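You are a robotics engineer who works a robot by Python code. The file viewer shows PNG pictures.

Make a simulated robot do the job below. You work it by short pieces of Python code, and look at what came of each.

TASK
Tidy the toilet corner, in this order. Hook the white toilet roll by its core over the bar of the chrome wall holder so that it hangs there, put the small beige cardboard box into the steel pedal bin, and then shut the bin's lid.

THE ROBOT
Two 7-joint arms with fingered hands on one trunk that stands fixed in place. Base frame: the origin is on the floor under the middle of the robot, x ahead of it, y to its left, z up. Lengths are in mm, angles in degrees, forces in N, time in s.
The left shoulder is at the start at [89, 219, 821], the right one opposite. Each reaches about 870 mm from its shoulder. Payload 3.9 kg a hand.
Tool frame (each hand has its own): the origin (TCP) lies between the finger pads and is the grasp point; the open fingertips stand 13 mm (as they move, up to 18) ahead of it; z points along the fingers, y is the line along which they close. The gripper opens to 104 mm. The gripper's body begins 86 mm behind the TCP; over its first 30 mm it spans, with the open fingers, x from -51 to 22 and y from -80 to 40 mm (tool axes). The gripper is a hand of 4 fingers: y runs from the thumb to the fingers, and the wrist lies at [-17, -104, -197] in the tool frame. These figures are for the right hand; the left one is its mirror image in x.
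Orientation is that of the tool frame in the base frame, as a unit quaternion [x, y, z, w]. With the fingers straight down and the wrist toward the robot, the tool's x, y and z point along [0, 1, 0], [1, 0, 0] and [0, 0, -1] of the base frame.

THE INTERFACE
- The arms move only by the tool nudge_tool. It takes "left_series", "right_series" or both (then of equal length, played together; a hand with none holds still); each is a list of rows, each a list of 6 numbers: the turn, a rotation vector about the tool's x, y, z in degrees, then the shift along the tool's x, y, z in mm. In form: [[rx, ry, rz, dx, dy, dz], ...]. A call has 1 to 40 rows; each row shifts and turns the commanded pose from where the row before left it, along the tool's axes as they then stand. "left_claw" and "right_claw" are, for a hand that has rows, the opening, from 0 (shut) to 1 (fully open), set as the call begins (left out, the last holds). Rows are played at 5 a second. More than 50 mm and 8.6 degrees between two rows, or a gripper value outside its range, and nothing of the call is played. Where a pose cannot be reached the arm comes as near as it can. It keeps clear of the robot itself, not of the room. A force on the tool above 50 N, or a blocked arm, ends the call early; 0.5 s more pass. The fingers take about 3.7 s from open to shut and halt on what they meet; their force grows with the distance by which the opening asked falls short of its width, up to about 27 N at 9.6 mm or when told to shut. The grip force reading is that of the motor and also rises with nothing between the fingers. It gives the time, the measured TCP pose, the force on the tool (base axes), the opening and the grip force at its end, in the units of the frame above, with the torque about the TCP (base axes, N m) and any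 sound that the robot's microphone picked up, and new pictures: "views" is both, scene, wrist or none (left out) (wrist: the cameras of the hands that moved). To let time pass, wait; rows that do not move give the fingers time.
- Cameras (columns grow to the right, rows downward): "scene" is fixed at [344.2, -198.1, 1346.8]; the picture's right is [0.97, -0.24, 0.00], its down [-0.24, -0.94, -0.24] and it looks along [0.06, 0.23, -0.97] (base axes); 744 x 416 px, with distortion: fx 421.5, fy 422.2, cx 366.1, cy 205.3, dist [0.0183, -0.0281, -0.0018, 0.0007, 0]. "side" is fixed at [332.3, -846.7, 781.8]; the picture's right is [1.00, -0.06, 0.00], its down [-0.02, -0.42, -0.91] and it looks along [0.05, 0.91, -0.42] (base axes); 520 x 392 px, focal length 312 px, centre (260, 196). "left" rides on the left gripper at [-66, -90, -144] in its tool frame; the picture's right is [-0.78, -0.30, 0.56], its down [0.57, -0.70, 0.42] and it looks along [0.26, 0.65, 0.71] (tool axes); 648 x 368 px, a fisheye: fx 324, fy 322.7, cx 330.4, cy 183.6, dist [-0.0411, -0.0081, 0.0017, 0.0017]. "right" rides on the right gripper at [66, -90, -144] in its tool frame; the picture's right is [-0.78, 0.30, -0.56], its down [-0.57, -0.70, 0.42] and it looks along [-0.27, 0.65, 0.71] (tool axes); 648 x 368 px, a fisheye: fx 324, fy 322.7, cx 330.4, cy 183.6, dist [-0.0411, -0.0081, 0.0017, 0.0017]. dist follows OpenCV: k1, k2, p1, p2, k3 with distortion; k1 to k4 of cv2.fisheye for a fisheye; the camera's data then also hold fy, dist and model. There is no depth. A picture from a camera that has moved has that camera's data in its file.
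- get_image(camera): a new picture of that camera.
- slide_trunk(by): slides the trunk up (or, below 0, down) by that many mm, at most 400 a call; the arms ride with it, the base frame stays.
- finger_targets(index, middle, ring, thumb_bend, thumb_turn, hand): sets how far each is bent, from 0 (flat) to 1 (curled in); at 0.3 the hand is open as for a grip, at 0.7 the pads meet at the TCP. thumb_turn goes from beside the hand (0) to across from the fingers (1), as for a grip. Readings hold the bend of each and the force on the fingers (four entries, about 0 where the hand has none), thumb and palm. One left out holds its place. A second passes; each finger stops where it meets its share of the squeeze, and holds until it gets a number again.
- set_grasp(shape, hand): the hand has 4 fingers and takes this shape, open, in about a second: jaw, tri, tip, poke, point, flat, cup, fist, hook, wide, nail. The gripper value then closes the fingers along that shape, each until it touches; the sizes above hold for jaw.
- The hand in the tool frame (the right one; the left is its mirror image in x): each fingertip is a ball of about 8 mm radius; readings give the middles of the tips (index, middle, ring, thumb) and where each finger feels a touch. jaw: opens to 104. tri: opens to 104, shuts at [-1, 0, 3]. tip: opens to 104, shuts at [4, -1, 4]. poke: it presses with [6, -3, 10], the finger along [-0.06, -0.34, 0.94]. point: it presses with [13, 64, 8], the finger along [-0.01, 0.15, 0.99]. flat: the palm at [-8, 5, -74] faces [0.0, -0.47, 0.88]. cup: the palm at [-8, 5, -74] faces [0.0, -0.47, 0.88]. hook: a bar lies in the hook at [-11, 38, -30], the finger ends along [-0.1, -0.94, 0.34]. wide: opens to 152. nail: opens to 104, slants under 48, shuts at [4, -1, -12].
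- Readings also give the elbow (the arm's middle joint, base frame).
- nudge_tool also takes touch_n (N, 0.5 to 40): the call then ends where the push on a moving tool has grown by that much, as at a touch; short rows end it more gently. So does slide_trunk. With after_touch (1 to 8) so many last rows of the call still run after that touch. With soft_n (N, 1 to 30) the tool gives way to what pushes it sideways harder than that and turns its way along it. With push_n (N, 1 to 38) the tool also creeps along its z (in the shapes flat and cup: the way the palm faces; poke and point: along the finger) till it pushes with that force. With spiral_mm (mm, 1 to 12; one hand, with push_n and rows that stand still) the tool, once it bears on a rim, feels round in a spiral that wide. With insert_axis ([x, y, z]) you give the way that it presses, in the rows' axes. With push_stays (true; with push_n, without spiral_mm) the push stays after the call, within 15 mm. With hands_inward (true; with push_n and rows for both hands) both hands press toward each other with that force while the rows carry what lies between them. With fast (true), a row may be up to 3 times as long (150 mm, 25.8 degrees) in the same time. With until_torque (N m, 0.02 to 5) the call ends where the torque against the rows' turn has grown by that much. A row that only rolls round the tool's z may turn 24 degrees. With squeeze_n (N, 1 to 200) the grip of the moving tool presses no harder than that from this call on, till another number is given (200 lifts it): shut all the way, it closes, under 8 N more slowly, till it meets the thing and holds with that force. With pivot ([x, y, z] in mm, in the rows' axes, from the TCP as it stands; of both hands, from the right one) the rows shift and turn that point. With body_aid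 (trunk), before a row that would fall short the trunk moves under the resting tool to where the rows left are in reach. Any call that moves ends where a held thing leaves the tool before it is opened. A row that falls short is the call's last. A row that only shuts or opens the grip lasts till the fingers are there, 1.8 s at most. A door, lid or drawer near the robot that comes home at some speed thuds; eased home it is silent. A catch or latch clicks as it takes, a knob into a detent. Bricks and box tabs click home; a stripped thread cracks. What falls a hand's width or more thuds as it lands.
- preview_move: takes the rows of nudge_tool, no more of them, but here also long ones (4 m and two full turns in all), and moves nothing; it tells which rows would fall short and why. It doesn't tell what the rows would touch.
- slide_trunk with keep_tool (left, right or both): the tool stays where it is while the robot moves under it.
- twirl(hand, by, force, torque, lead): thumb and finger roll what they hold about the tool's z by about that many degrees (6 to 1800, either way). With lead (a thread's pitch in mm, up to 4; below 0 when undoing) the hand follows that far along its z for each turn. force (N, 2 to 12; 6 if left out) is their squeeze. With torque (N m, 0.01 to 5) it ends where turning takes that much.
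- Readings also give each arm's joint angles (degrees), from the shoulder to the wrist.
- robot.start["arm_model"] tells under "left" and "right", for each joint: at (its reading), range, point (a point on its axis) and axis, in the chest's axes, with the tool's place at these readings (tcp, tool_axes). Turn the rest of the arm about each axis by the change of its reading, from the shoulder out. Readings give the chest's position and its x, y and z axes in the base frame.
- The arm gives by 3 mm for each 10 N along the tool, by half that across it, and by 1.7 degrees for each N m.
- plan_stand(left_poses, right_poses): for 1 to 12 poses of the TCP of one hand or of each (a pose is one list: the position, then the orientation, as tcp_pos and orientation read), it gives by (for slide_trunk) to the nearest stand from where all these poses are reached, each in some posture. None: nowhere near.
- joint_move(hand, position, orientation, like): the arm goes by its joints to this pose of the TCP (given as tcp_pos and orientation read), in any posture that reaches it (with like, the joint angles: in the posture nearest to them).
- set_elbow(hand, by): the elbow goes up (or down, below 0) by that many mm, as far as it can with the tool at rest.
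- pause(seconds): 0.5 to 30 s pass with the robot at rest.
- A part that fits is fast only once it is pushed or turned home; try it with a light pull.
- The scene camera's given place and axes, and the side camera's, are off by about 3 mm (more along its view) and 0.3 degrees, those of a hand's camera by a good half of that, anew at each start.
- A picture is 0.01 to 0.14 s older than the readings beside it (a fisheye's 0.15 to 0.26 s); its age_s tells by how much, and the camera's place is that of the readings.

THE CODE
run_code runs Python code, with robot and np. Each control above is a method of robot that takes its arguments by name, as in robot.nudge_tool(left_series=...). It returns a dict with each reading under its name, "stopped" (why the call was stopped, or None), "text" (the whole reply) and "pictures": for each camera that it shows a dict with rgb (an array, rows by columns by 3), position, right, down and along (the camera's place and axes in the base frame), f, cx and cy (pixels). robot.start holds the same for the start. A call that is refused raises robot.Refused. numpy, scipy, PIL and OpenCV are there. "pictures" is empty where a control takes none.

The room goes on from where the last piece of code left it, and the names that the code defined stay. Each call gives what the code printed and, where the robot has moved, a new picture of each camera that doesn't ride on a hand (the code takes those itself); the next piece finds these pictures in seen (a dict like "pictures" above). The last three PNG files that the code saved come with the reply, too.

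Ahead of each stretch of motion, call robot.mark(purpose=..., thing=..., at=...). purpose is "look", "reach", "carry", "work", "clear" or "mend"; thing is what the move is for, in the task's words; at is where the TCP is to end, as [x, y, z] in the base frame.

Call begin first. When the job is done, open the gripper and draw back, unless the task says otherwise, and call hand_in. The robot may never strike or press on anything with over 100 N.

Request:
begin()

```text
The code runs in /workdir/runs/start0.
t: 0.0
left_tcp_pos: [572.9, 144.0, 779.6]
left_orientation: [0.707, 0.707, 0.0, 0.0]
left_contact_force: [0.7, -0.3, -0.8]
left_moment: [-0.02, -0.02, 0.0]
left_opening: 103.8
left_gripper_force: 0.1
left_shape: jaw
left_bend: [0.3, 0.3, 0.3, 0.3, 0.98]
left_finger forces: [0.0, 0.0, 0.0, 0.0, 0.1, 0.1]
left_fingertips: [[-12.2, 59.3, 3.9], [11.2, 59.4, 4.2], [35.2, 59.4, -0.1], [-0.3, -59.9, 1.4]]
left_joint angles: [67.7, 64.0, -40.1, 120.7, 65.1, -95.2, 63.6]
left_elbow: [296.4, 425.7, 820.3]
right_tcp_pos: [558.4, -236.5, 784.5]
right_orientation: [0.707, 0.707, -0.001, -0.001]
right_contact_force: [0.8, 0.6, 0.0]
right_moment: [-0.01, 0.01, 0.05]
right_opening: 103.7
right_gripper_force: 0.0
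right_shape: jaw
right_bend: [0.3, 0.3, 0.3, 0.3, 0.98]
right_finger forces: [0.0, 0.0, 0.1, 0.1, 0.0, 0.0]
right_fingertips: [[11.4, 59.0, 3.0], [-10.6, 59.2, 4.0], [-35.4, 58.9, 0.5], [0.3, -59.4, 1.1]]
right_joint angles: [50.0, 69.2, -19.4, 122.8, 66.5, -97.1, 51.1]
right_elbow: [245.7, -463.6, 788.7]
trunk travel left (down, up): [-261.0, 679.0]
chest position: [-0.2, 0.4, 809.1]
chest axes: [[1.0, 0.0, -0.0002], [0.0, 1.0, 0.0], [0.0002, 0.0, 1.0]]
at 0 s; pictures: scene, side
```

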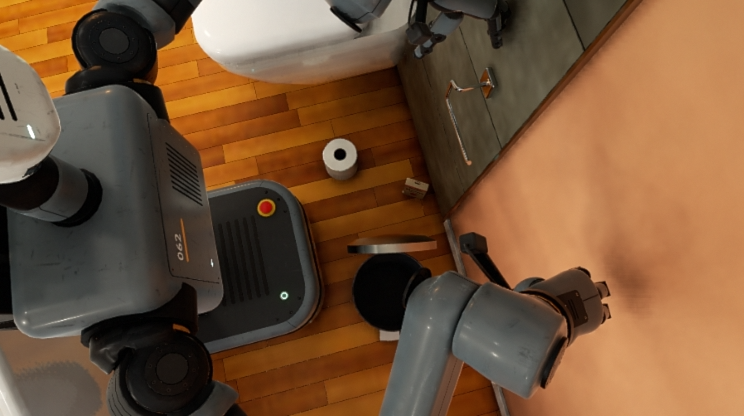

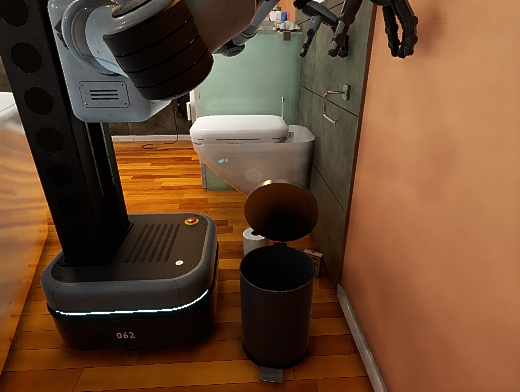

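```python
from PIL import Image
import cv2, json
print(robot.start.keys())
P={}
for c in ['scene','side','left','right']:
    r=robot.get_image(camera=c)
    p=r['pictures'][c]; P[c]=p
    print(c,{k:v for k,v in p.items() if k!='rgb'})
def up(p,box=None,s=3,name='a.png'):
    im=Image.fromarray(np.array(p['rgb']).astype(np.uint8))
    if box: im=im.crop(box)
    im=im.resize((int(im.width*s),int(im.height*s)),Image.BICUBIC); im.save(name)
up(P['scene'],None,2,'scene.png');up(P['left'],None,2,'left.png');up(P['right'],None,2,'right.png')
print(json.dumps(robot.start['arm_model']))
```

```text
dict_keys(['stopped', 'text', 't', 'left_tcp_pos', 'left_orientation', 'left_contact_force', 'left_moment', 'left_opening', 'left_gripper_force', 'left_shape', 'left_bend', 'left_finger forces', 'left_fingertips', 'left_joint angles', 'left_elbow', 'right_tcp_pos', 'right_orientation', 'right_contact_force', 'right_moment', 'right_opening', 'right_gripper_force', 'right_shape', 'right_bend', 'right_finger forces', 'right_fingertips', 'right_joint angles', 'right_elbow', 'trunk travel left (down, up)', 'chest position', 'chest axes', 'pictures', 'arm_model'])
scene {'position': array([ 344.2, -198.1, 1346.8]), 'right': array([ 0.9696, -0.2449,  0.    ]), 'down': array([-0.2378, -0.9414, -0.2392]), 'along': array([ 0.0586,  0.2319, -0.971 ]), 'f': 421.5, 'cx': 366.1, 'cy': 205.3, 'fy': 422.2, 'dist': array([ 0.0183, -0.0281, -0.0018,  0.0007,  0.    ]), 'model': 'radial', 'age_s': 0.073}
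side {'position': array([ 332.3, -846.7,  781.8]), 'right': array([ 0.9985, -0.0551,  0.    ]), 'down': array([-0.0231, -0.4177, -0.9083]), 'along': array([ 0.0501,  0.9069, -0.4183]), 'f': 311.8, 'cx': 260.0, 'cy': 196.0, 'age_s': 0.077}
left {'position': array([482.4,  77.3, 924. ]), 'right': array([-0.2954, -0.7763, -0.5569]), 'down': array([-0.7024,  0.5715, -0.4241]), 'along': array([ 0.6475,  0.2658, -0.7142]), 'f': 324.0, 'cx': 330.4, 'cy': 183.6, 'fy': 322.7, 'dist': array([-0.0411, -0.0081,  0.0017,  0.0017]), 'model': 'fisheye', 'age_s': 0.197}
right {'position': array([ 469.4, -169.5,  929.4]), 'right': array([ 0.2983, -0.775 ,  0.5571]), 'down': array([-0.7012, -0.5739, -0.423 ]), 'along': array([ 0.6476, -0.2644, -0.7147]), 'f': 324.0, 'cx': 330.4, 'cy': 183.6, 'fy': 322.7, 'dist': array([-0.0411, -0.0081,  0.0017,  0.0017]), 'model': 'fisheye', 'age_s': 0.222}
{"left": {"at": [67.71, 64.03, -40.05, 120.72, 65.14, -95.25, 63.61], "range": [[-66.0, 170.0], [-23.0, 147.0], [-147.0, 147.0], [2.0, 144.0], [-164.0, 164.0], [-115.0, 115.0], [-172.0, 172.0]], "point": [[69.9, 153.6, 0.1], [88.9, 219.3, 12.3], [143.8, 286.4, 9.5], [293.5, 425.8, 14.2], [353.4, 339.6, 56.2], [466.8, 160.5, 168.2], [499.9, 160.5, 124.3]], "axis": [[0.0, -0.9553, -0.2955], [0.3791, -0.2734, 0.884], [-0.6329, -0.7735, 0.0322], [0.2728, -0.2617, -0.9258], [-0.2995, 0.8914, -0.3402], [-0.7148, -0.4458, -0.5387], [-0.6018, -0.0001, 0.7986]], "slides": [false, false, false, false, false, false, false], "tcp": [571.3, 143.6, -28.3], "tool_axes": [[-0.0012, 1.0, -0.0008], [1.0, 0.0012, 0.0], [0.0, -0.0008, -1.0]]}, "right": {"at": [49.97, 69.18, -19.37, 122.76, 66.48, -97.07, 51.07], "range": [[-66.0, 170.0], [-23.0, 147.0], [-147.0, 147.0], [2.0, 144.0], [-164.0, 164.0], [-115.0, 115.0], [-172.0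, 172.0]], "point": [[69.9, -153.5, 0.1], [85.6, -220.9, 7.1], [126.5, -296.3, -5.5], [246.0, -461.7, -21.0], [317.0, -393.4, 34.5], [453.3, -253.0, 173.1], [486.4, -253.0, 129.2]], "axis": [[0.0, -0.9553, 0.2955], [-0.6431, -0.2263, -0.7316], [0.4715, -0.8698, -0.1455], [-0.3559, -0.3387, 0.871], [0.4233, 0.7725, 0.4734], [0.6219, -0.6277, 0.4683], [0.6018, 0.0003, -0.7987]], "slides": [false, false, false, false, false, false, false], "tcp": [557.8, -236.2, -23.5], "tool_axes": [[-0.0009, 1.0, -0.0003], [1.0, 0.0009, -0.0001], [-0.0001, -0.0003, -1.0]]}}
at 0 s; pictures: scene.png, left.png, right.png
```

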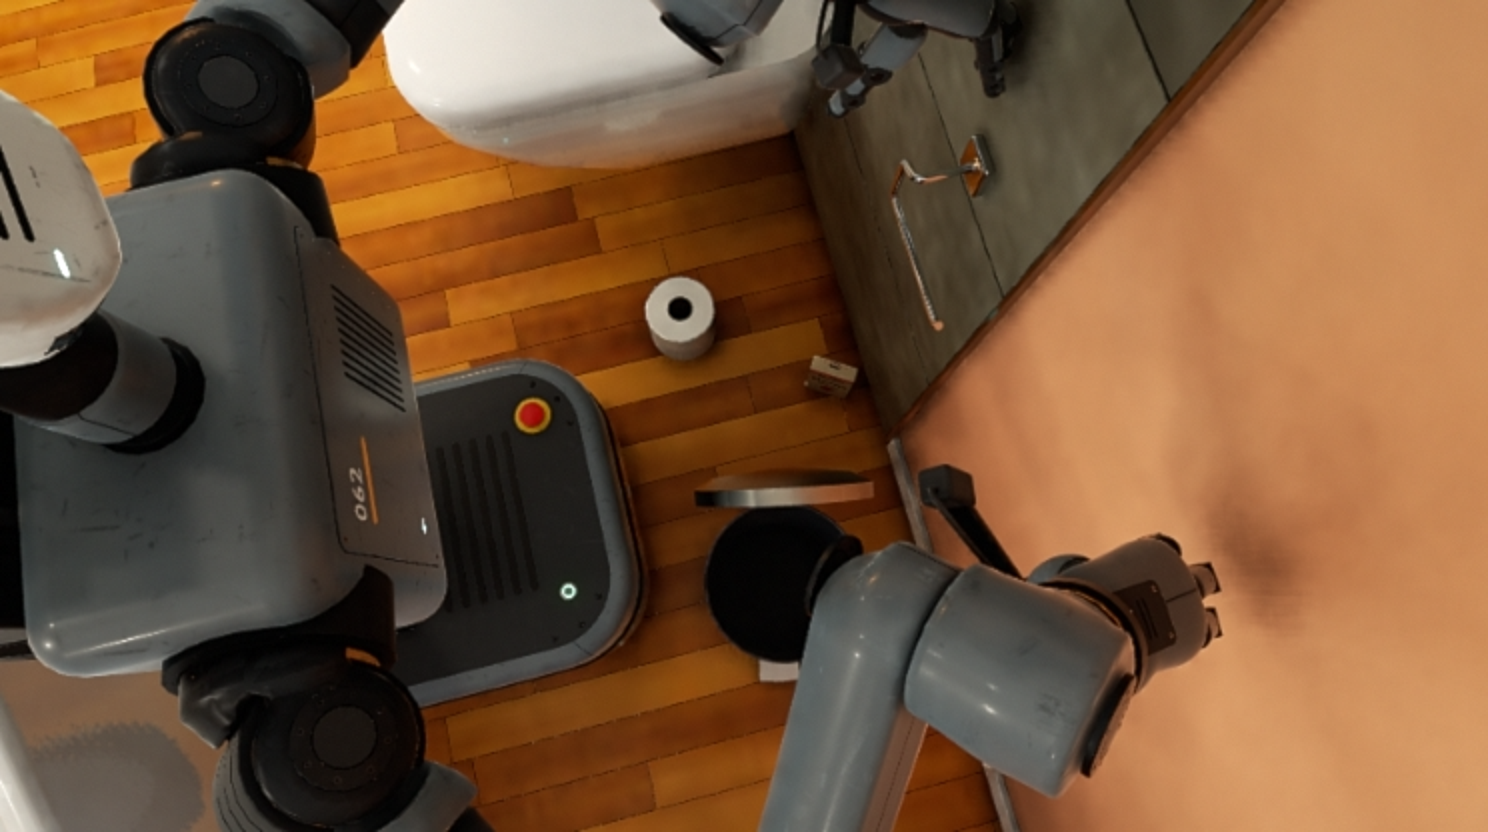

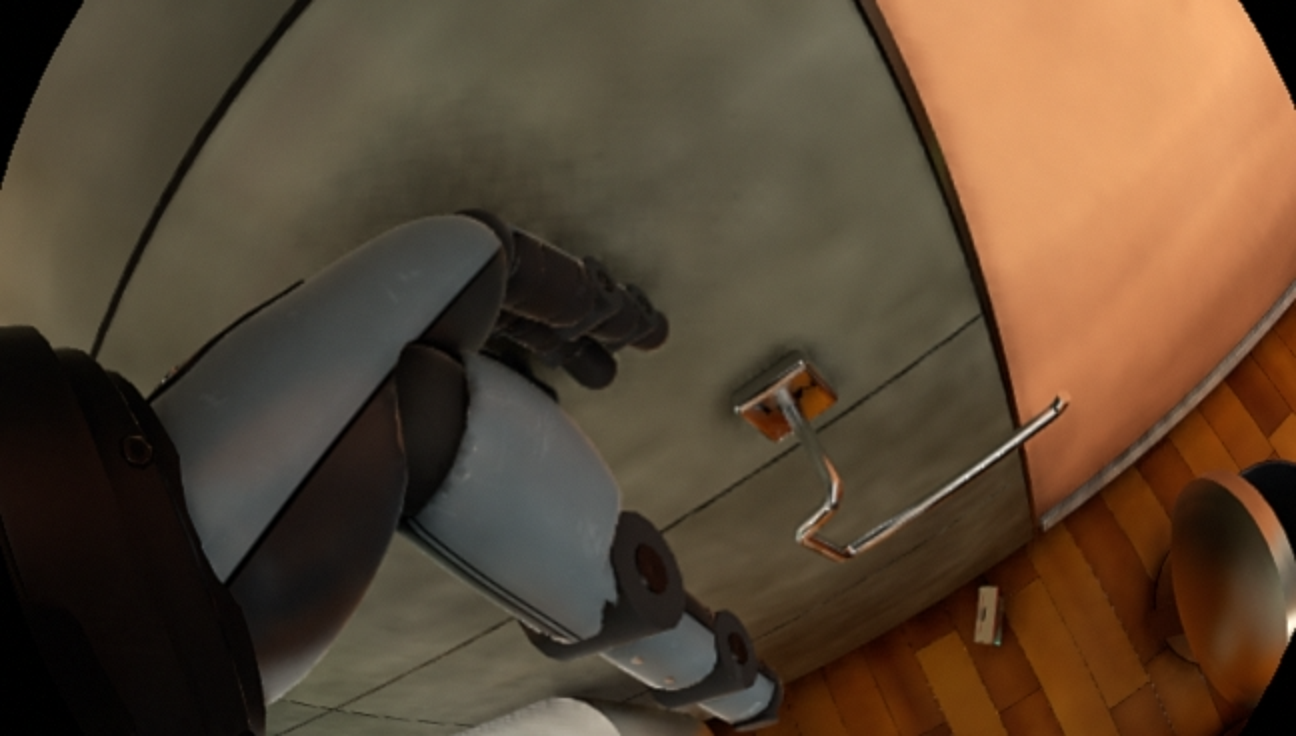

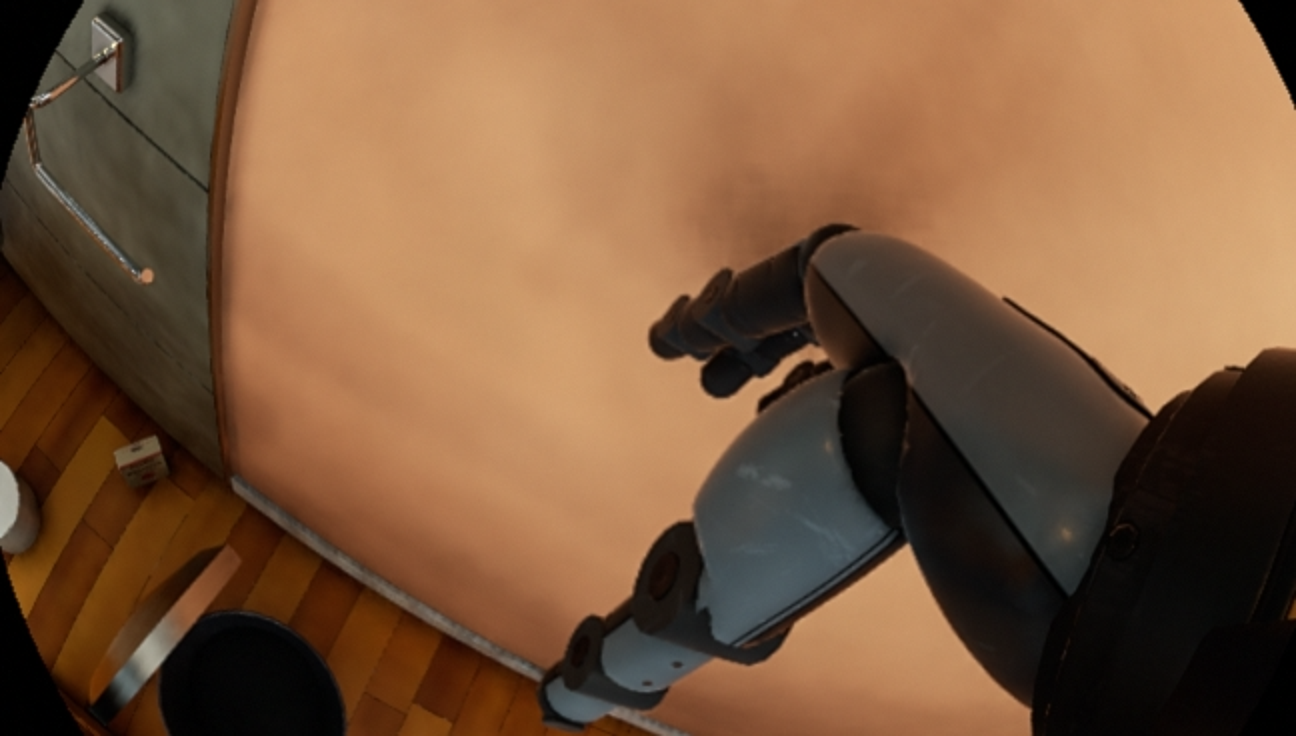

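```python
from scipy.spatial.transform import Rotation as Rot
from scipy.optimize import least_squares
from PIL import ImageDraw
def KD(p):
    K=np.array([[p['f'],0,p['cx']],[0,p.get('fy',p['f']),p['cy']],[0,0,1.]])
    return K,np.array(p.get('dist',np.zeros(5)),float)
def Rc(p): return np.array([p['right'],p['down'],p['along']],float)
def ray(p,uv):
    K,D=KD(p); a=np.array(uv,float).reshape(-1,1,2)
    if p.get('model')=='fisheye':
        x=(a[0,0,0]-K[0,2])/K[0,0]; y=(a[0,0,1]-K[1,2])/K[1,1]
        td=np.hypot(x,y); t=td
        for i in range(30):
            f=t*(1+D[0]*t**2+D[1]*t**4+D[2]*t**6+D[3]*t**8)-td
            df=1+3*D[0]*t**2+5*D[1]*t**4+7*D[2]*t**6+9*D[3]*t**8
            t-=f/df
        d=np.array([x/td*np.sin(t),y/td*np.sin(t),np.cos(t)])
    else:
        n=cv2.undistortPoints(a,K,D).reshape(2); d=np.array([n[0],n[1],1.])
    d=Rc(p).T@d
    return np.array(p['position'],float),d/np.linalg.norm(d)
def proj(p,X):
    K,D=KD(p); X=np.array(X,float).reshape(-1,3)
    c=(X-np.array(p['position']))@Rc(p).T
    if p.get('model')=='fisheye':
        r=np.hypot(c[:,0],c[:,1]); t=np.arctan2(r,c[:,2])
        td=t*(1+D[0]*t**2+D[1]*t**4+D[2]*t**6+D[3]*t**8)
        return np.c_[K[0,0]*td*c[:,0]/r+K[0,2],K[1,1]*td*c[:,1]/r+K[1,2]]
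    uv,_=cv2.projectPoints(c,np.zeros(3),np.zeros(3),K,D)
    return uv.reshape(-1,2)
def tri(obs):
    A=np.zeros((3,3));b=np.zeros(3)
    for p,uv in obs:
        o,d=ray(p,uv); M=np.eye(3)-np.outer(d,d); A+=M;b+=M@o
    X=np.linalg.solve(A,b)
    return X.round(1),[ (proj(p,X)[0]-uv).round(1) for p,uv in obs]
def onplane(p,uv,val,ax=2):
    o,d=ray(p,uv); return (o+d*(val-o[ax])/d[ax]).round(1)
def zoom(p,box,s=8,name=None,pts=None,gamma=1.0,grid=10,lines=None):
    a=np.array(p['rgb']).astype(float)
    a=(255*(a/255)**gamma).astype(np.uint8)
    im=Image.fromarray(a).crop(box); im=im.resize((int(im.width*s),int(im.height*s)),Image.BICUBIC)
    d=ImageDraw.Draw(im)
    T=lambda u,v:((u-box[0]+.5)*s,(v-box[1]+.5)*s)
    if grid:
        for u in range(-(-box[0]//grid)*grid,box[2],grid):
            x=T(u,0)[0]; d.line([x,0,x,8],fill=(0,255,255)); d.text((x+2,8),str(u),fill=(0,255,255))
            for v in range(-(-box[1]//grid)*grid,box[3],grid):
                y=T(u,v)[1]; d.ellipse([x-1,y-1,x+1,y+1],fill=(0,255,255))
        for v in range(-(-box[1]//grid)*grid,box[3],grid):
            y=T(0,v)[1]; d.line([0,y,8,y],fill=(0,255,255)); d.text((10,y-5),str(v),fill=(0,255,255))
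    if pts is not None:
        for u,v in proj(p,pts):
            x,y=T(u,v); d.ellipse([x-2,y-2,x+2,y+2],fill=(0,255,0))
    if lines is not None:
        for L in lines:
            d.line([T(u,v) for u,v in proj(p,L)],fill=(0,255,0))
    if name: im.save(name)
    return im
def cat(ims,name):
    W=sum(i.width for i in ims);H=max(i.height for i in ims)
    o=Image.new('RGB',(W,H));x=0
    for i in ims:o.paste(i,(x,0));x+=i.width
    o.save(name)
cat([zoom(P['scene'],(430,55,510,175)),zoom(P['side'],(305,70,365,140),12)],'a.png')
cat([zoom(P['left'],(355,165,545,295),7)],'b.png')
cat([zoom(P['right'],(0,0,100,160),6)],'c.png')
```

```text
at 0 s; pictures: a.png, b.png, c.png
```

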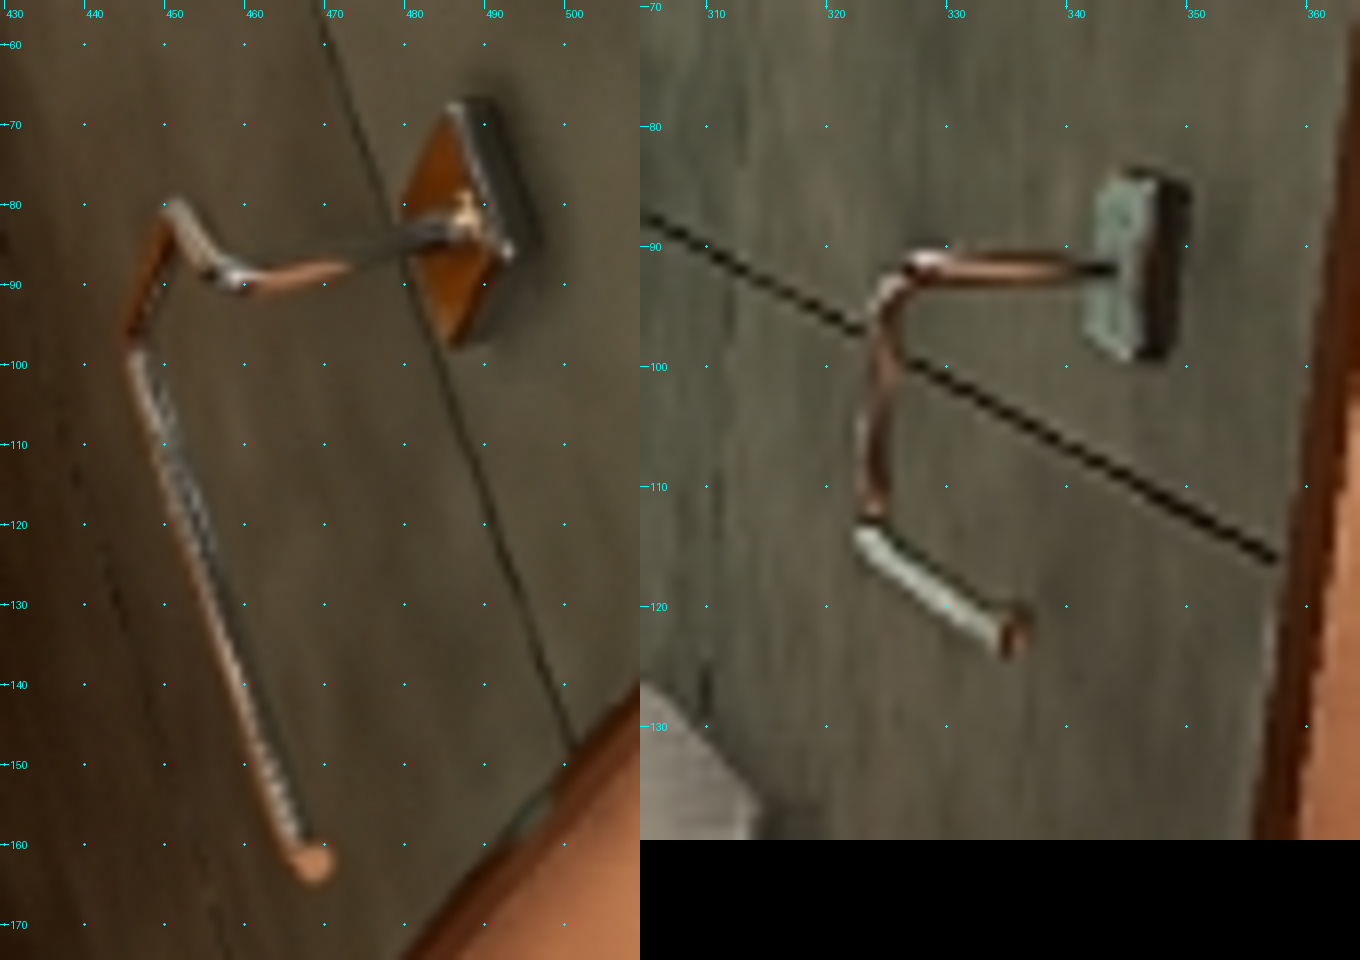

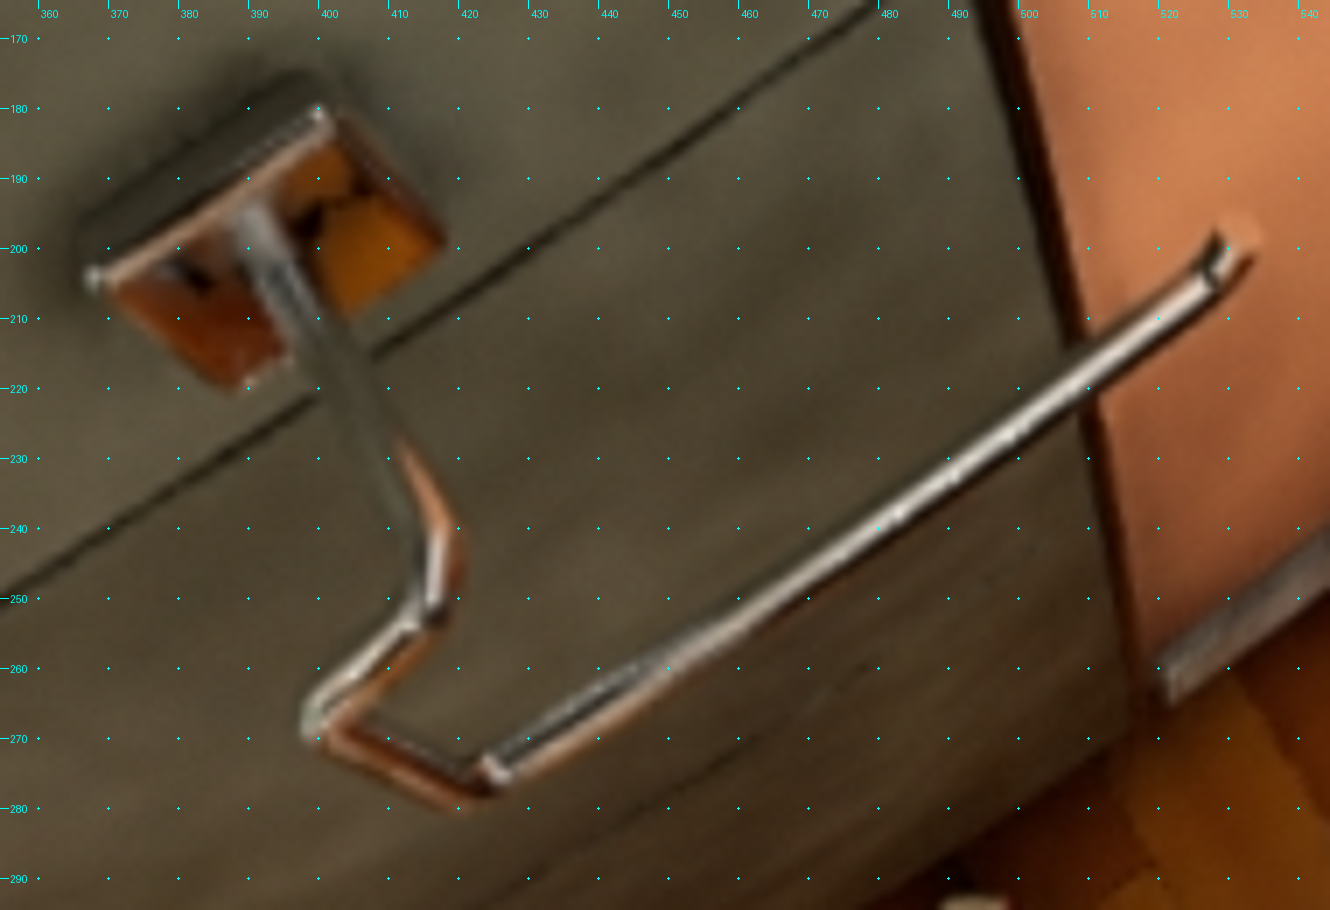

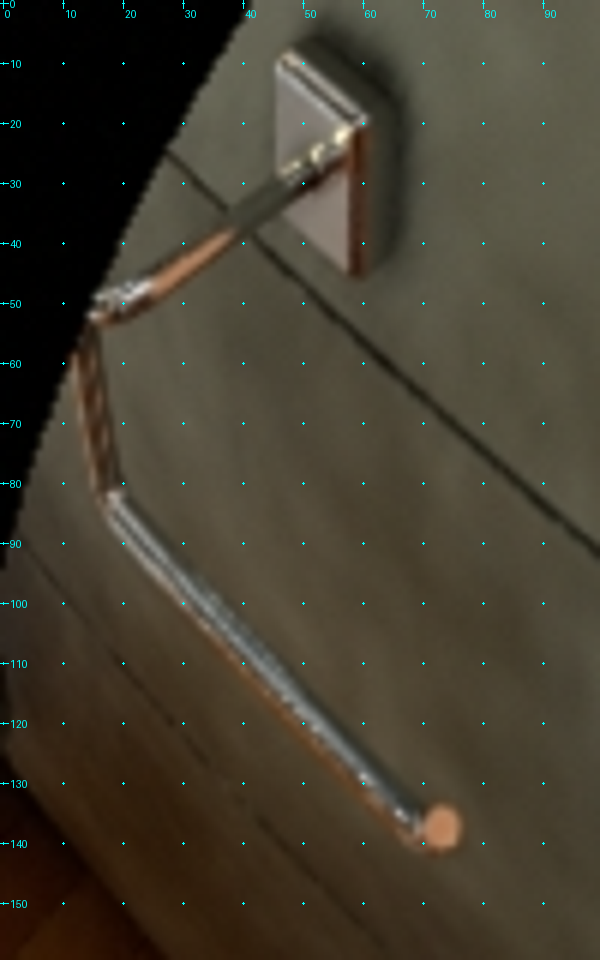

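```python
S,D_,L,R=P['scene'],P['side'],P['left'],P['right']
print('tip',tri([(S,(468.6,162.3)),(D_,(335.7,121)),(L,(531.3,198)),(R,(73,137.3))]))
print('bend',tri([(S,(466.5,160.8)),(D_,(334.5,123)),(L,(527.5,205.5)),(R,(68,137.5))]))
print('root',tri([(S,(446.2,98.5)),(D_,(323.6,113.8)),(L,(423,277)),(R,(17.5,82))]))
print('upper',tri([(S,(451,80.5)),(L,(400,267.5))]))
print('elbow',tri([(S,(458,89)),(L,(417,247)),(D_,(327,92))]))
print('plate tr',tri([(S,(493,86)),(L,(400,181)),(R,(59.5,19.5)),(D_,(347,84.5))]))
print('plate tl',tri([(S,(486.3,68)),(L,(368,204)),(R,(47,9))]))
cat([zoom(S,(310,128,370,190),10,gamma=.8),zoom(S,(392,165,460,230),10,gamma=.6)],'a.png')
cat([zoom(S,(335,220,470,350),5,gamma=.5),zoom(D_,(225,170,350,392),4.5,gamma=.5)],'b.png')
cat([zoom(L,(475,280,520,335),14,gamma=.6),zoom(R,(45,205,95,255),14,gamma=.6)],'c.png')
```

```text
tip (array([589. ,   6.6, 612.4]), [array([-0.5,  1.9]), array([ 0.4, -0.8]), array([-2. ,  2.6]), array([ 0.9, -0.5])])
bend (array([587.7,  13.4, 605.9]), [array([-1. ,  1.4]), array([ 0.2, -0.9]), array([-2.2,  2.3]), array([ 2.2, -0. ])])
root (array([588.2, 143.8, 607.1]), [array([-0.5,  0.9]), array([ 0.1, -0.5]), array([-1.6,  1.5]), array([1.4, 0. ])])
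upper (array([580.5, 139.1, 686. ]), [array([-0.4,  0.3]), array([-0.6, -0.7])])
elbow (array([590.5, 123.2, 675.2]), [array([-0.5,  1.7]), array([-1.8,  3. ]), array([ 1. , -0.6])])
plate tr (array([641.3, 103.8, 697. ]), [array([-0.8,  1.6]), array([-0.6,  2.4]), array([ 1. , -1.9]), array([ 0.5, -0.2])])
plate tl (array([641.8, 138.9, 696.2]), [array([-0.3,  1.7]), array([-1.2,  2.1]), array([ 1.1, -1.9])])
at 0 s; pictures: a.png, b.png, c.png
```

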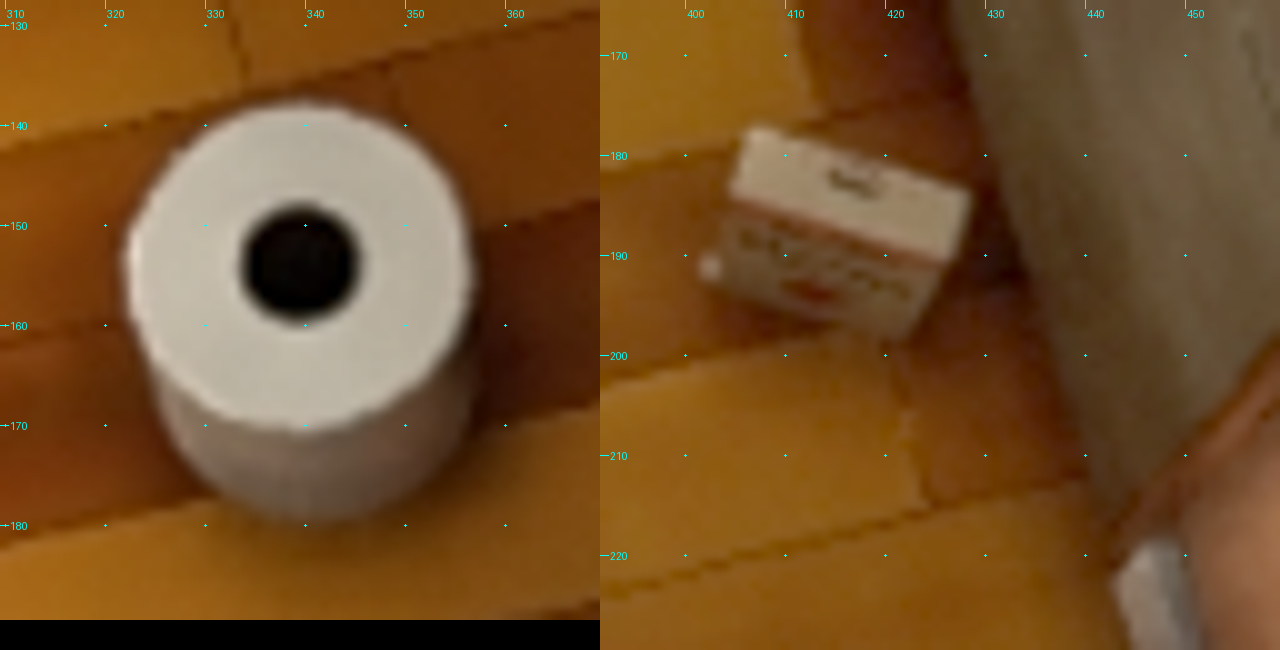

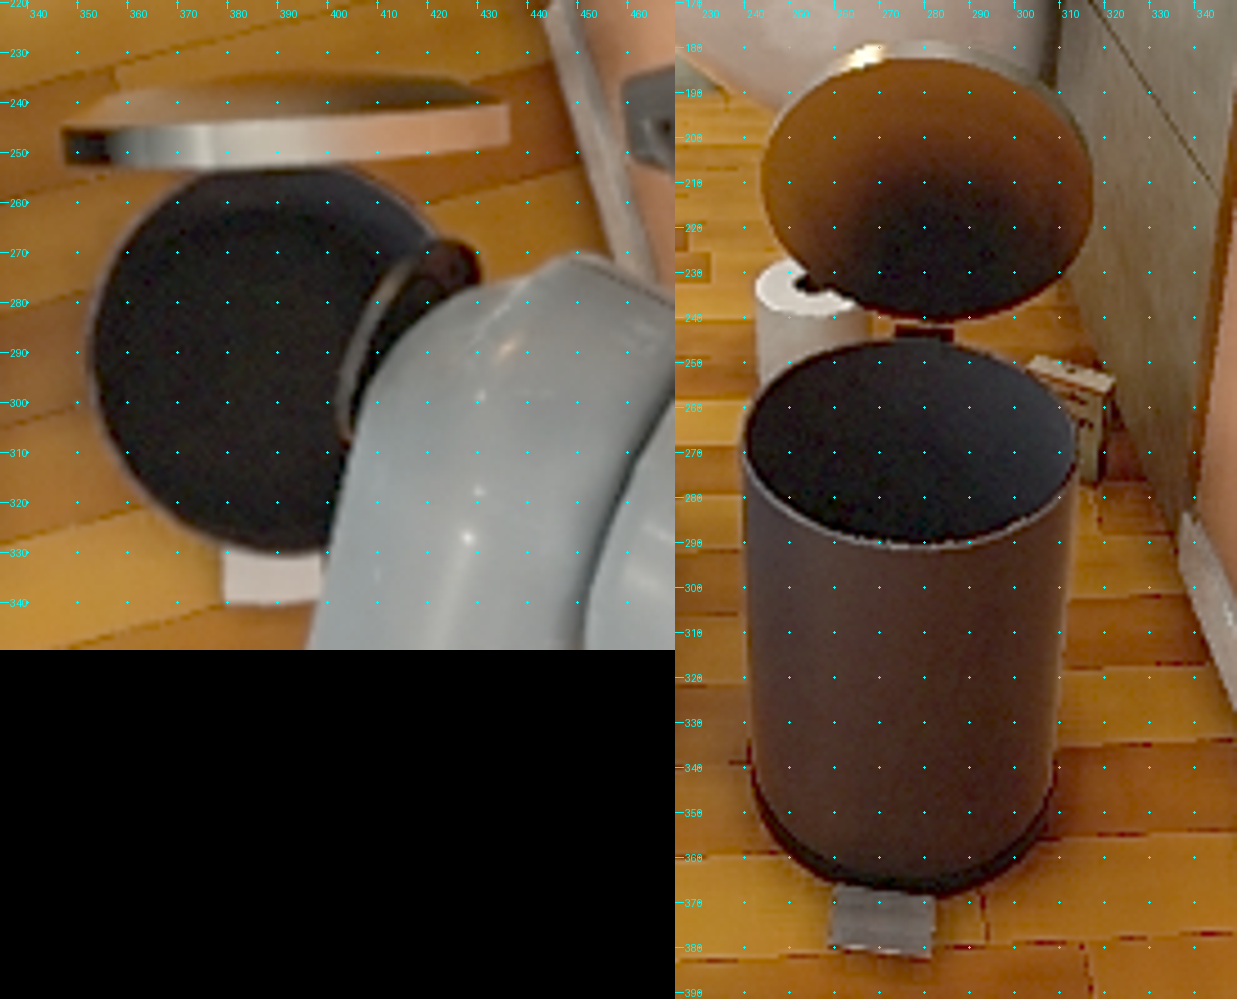

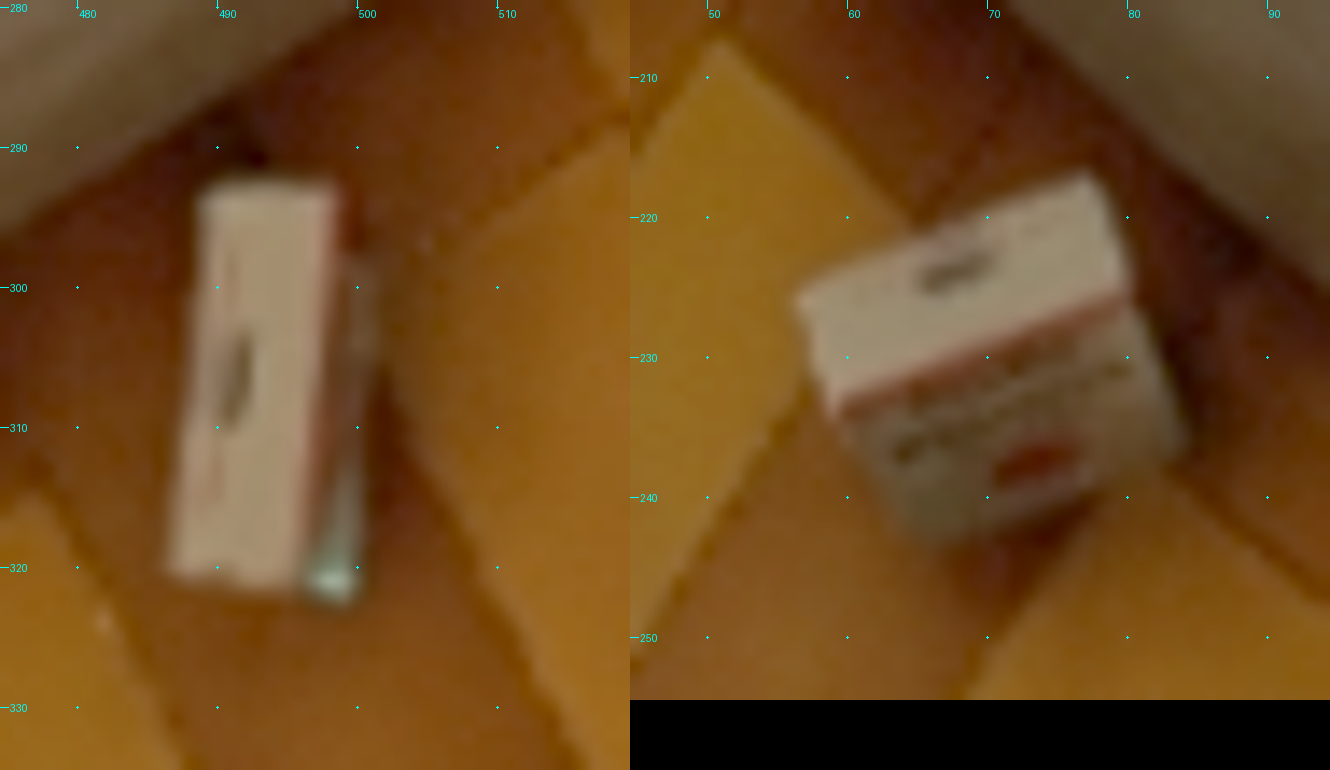

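```python
print('roll top',tri([(S,(339.5,153.7)),(D_,(255,232.7))]))
for z in (90,100,110):
    print(z,onplane(S,(339.5,153.7),z),np.linalg.norm(onplane(S,(322,154),z)-onplane(S,(356.8,154),z)),np.linalg.norm(onplane(S,(333.4,154),z)-onplane(S,(345.6,154),z)))
print('roll bottom front',onplane(S,(340.3,180),0))
# box corners: A near-left(+y), B far +y, C far -y, D near -y
A=tri([(S,(406.2,177)),(L,(486.3,320.7)),(R,(56,225.3)),(D_,(305.5,248.5))]);print(A)
B=tri([(S,(428.7,183.5)),(L,(488.6,292.6)),(R,(77.5,216.3)),(D_,(322.5,253.5))]);print(B)
C=tri([(S,(426.3,191)),(L,(498.3,292.6)),(R,(80.5,225.3)),(D_,(320,257))]);print(C)
Dd=tri([(S,(404.3,184)),(L,(495.6,321.8)),(R,(58.7,234.3))]);print(Dd)
print('bottomC',tri([(S,(422,199)),(R,(84.5,236.3)),(D_,(317.5,277.5)),(L,(501.5,298))]))
print('bottomD',tri([(S,(401.5,192)),(R,(65.5,244)),(L,(499.8,322.7))]))
print('wall floor',onplane(S,(427,168),0),onplane(S,(442,216),0),onplane(S,(397,66),0),onplane(L,(476,296),0),onplane(L,(499,280),0),onplane(R,(72,205),0),onplane(R,(94,224),0))
print('skirt',tri([(S,(447,219)),(L,(521,262)),(R,(117,240)),(D_,(339,284))]))
# bin rim fit
def circ(c,r,n=np.array([0,0,1.]),N=200):
    n=np.array(n,float);n/=np.linalg.norm(n)
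    a=np.cross(n,[1,0,0] if abs(n[0])<.9 else [0,1,0]);a/=np.linalg.norm(a);b=np.cross(n,a)
    t=np.linspace(0,2*np.pi,N)
    return np.array(c)+r*(np.outer(np.cos(t),a)+np.outer(np.sin(t),b))
obs=[(S,[(352.5,290),(360,266.5),(370,258),(360,314),(370,324.5),(390,330.5),(410,257),(420,266)]),(D_,[(239.7,267),(277,291),(313.8,267),(278,244.7),(250,283.5),(300,286),(250,251.5),(300,249.5)]),(R,[(80,345),(120,305),(150,316),(172,360),(164,334)])]
def res(x):
    r=[]
    for p,uvs in obs:
        for uv in uvs:
            o,d=ray(p,uv);X=o+d*(x[2]-o[2])/d[2]
            r.append(np.hypot(X[0]-x[0],X[1]-x[1])-x[3])
    return r
f=least_squares(res,[420,-170,270,100]);print(f.x,f.fun.round(1));binc=f.x
cat([zoom(R,(0,220,190,368),5,gamma=.5,lines=[circ(binc[:3],binc[3])])],'a.png')
cat([zoom(L,(560,215,648,368),6,gamma=.5,lines=[circ(binc[:3],binc[3])])],'b.png')
up(D_,None,2.5,'c.png')
```

```text
roll top (array([376.6, 285.8,  89.1]), [array([-0.9,  0.2]), array([ 0.7, -0. ])])
90 [379.5 285.4  90. ] 110.13559824144049 38.563194888390655
100 [379.2 281.5 100. ] 109.21401009028098 38.247875758007815
110 [379.  277.7 110. ] 108.3893906247286 38.05390912902375
roll bottom front [363.2 228.8   0. ]
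(array([561.6, 154.1,  93.8]), [array([-0. ,  1.4]), array([-1.1,  1.2]), array([ 1.3, -1. ]), array([-0.6, -0.4])])
(array([622. , 116.5,  95. ]), [array([-0.4,  1.4]), array([-1.1,  1.7]), array([ 1.3, -0.7]), array([ 0.1, -0.5])])
(array([607.9,  94.9,  95. ]), [array([-0.5,  1.6]), array([-1.1,  1.5]), array([ 1. , -0.6]), array([ 0.3, -0.5])])
(array([545.1, 129.7, 113.4]), [array([-0.6,  1.1]), array([0. , 0.1]), array([-0.1, -1.6])])
bottomC (array([ 6.056e+02,  9.520e+01, -3.000e-01]), [array([-0.8,  1.4]), array([ 0.8, -0.5]), array([ 0.2, -0.5]), array([-1.1,  0.6])])
bottomD (array([543.7, 126.7,  30.2]), [array([-0.2,  1.5]), array([-0.7, -1.3]), array([-0.3, -0.1])])
wall floor [655.4 198.3   0. ] [657.1  27.9   0. ] [657.5 592.    0. ] [652.6 151.8   0. ] [655.   72.8   0. ] [649.4 188.2   0. ] [651.4  93.6   0. ]
skirt (array([6.54e+02, 2.00e-01, 4.67e+01]), [array([-0.8,  2.4]), array([-1.3,  0.2]), array([ 0.4, -1.7]), array([-0.6, -0.5])])
[ 415.42814684 -169.12230958  264.04089395   97.86215038] [-1.6  0.4 -0.8 -2.  -0.5 -1.6  0.8 -0.2  2.   1.7 -0.3  0.4  3.4 -0.8
 -0.3  3.5 -1.  -2.5  0.7  0.  -1.3]
at 0 s; pictures: a.png, b.png, c.png
```

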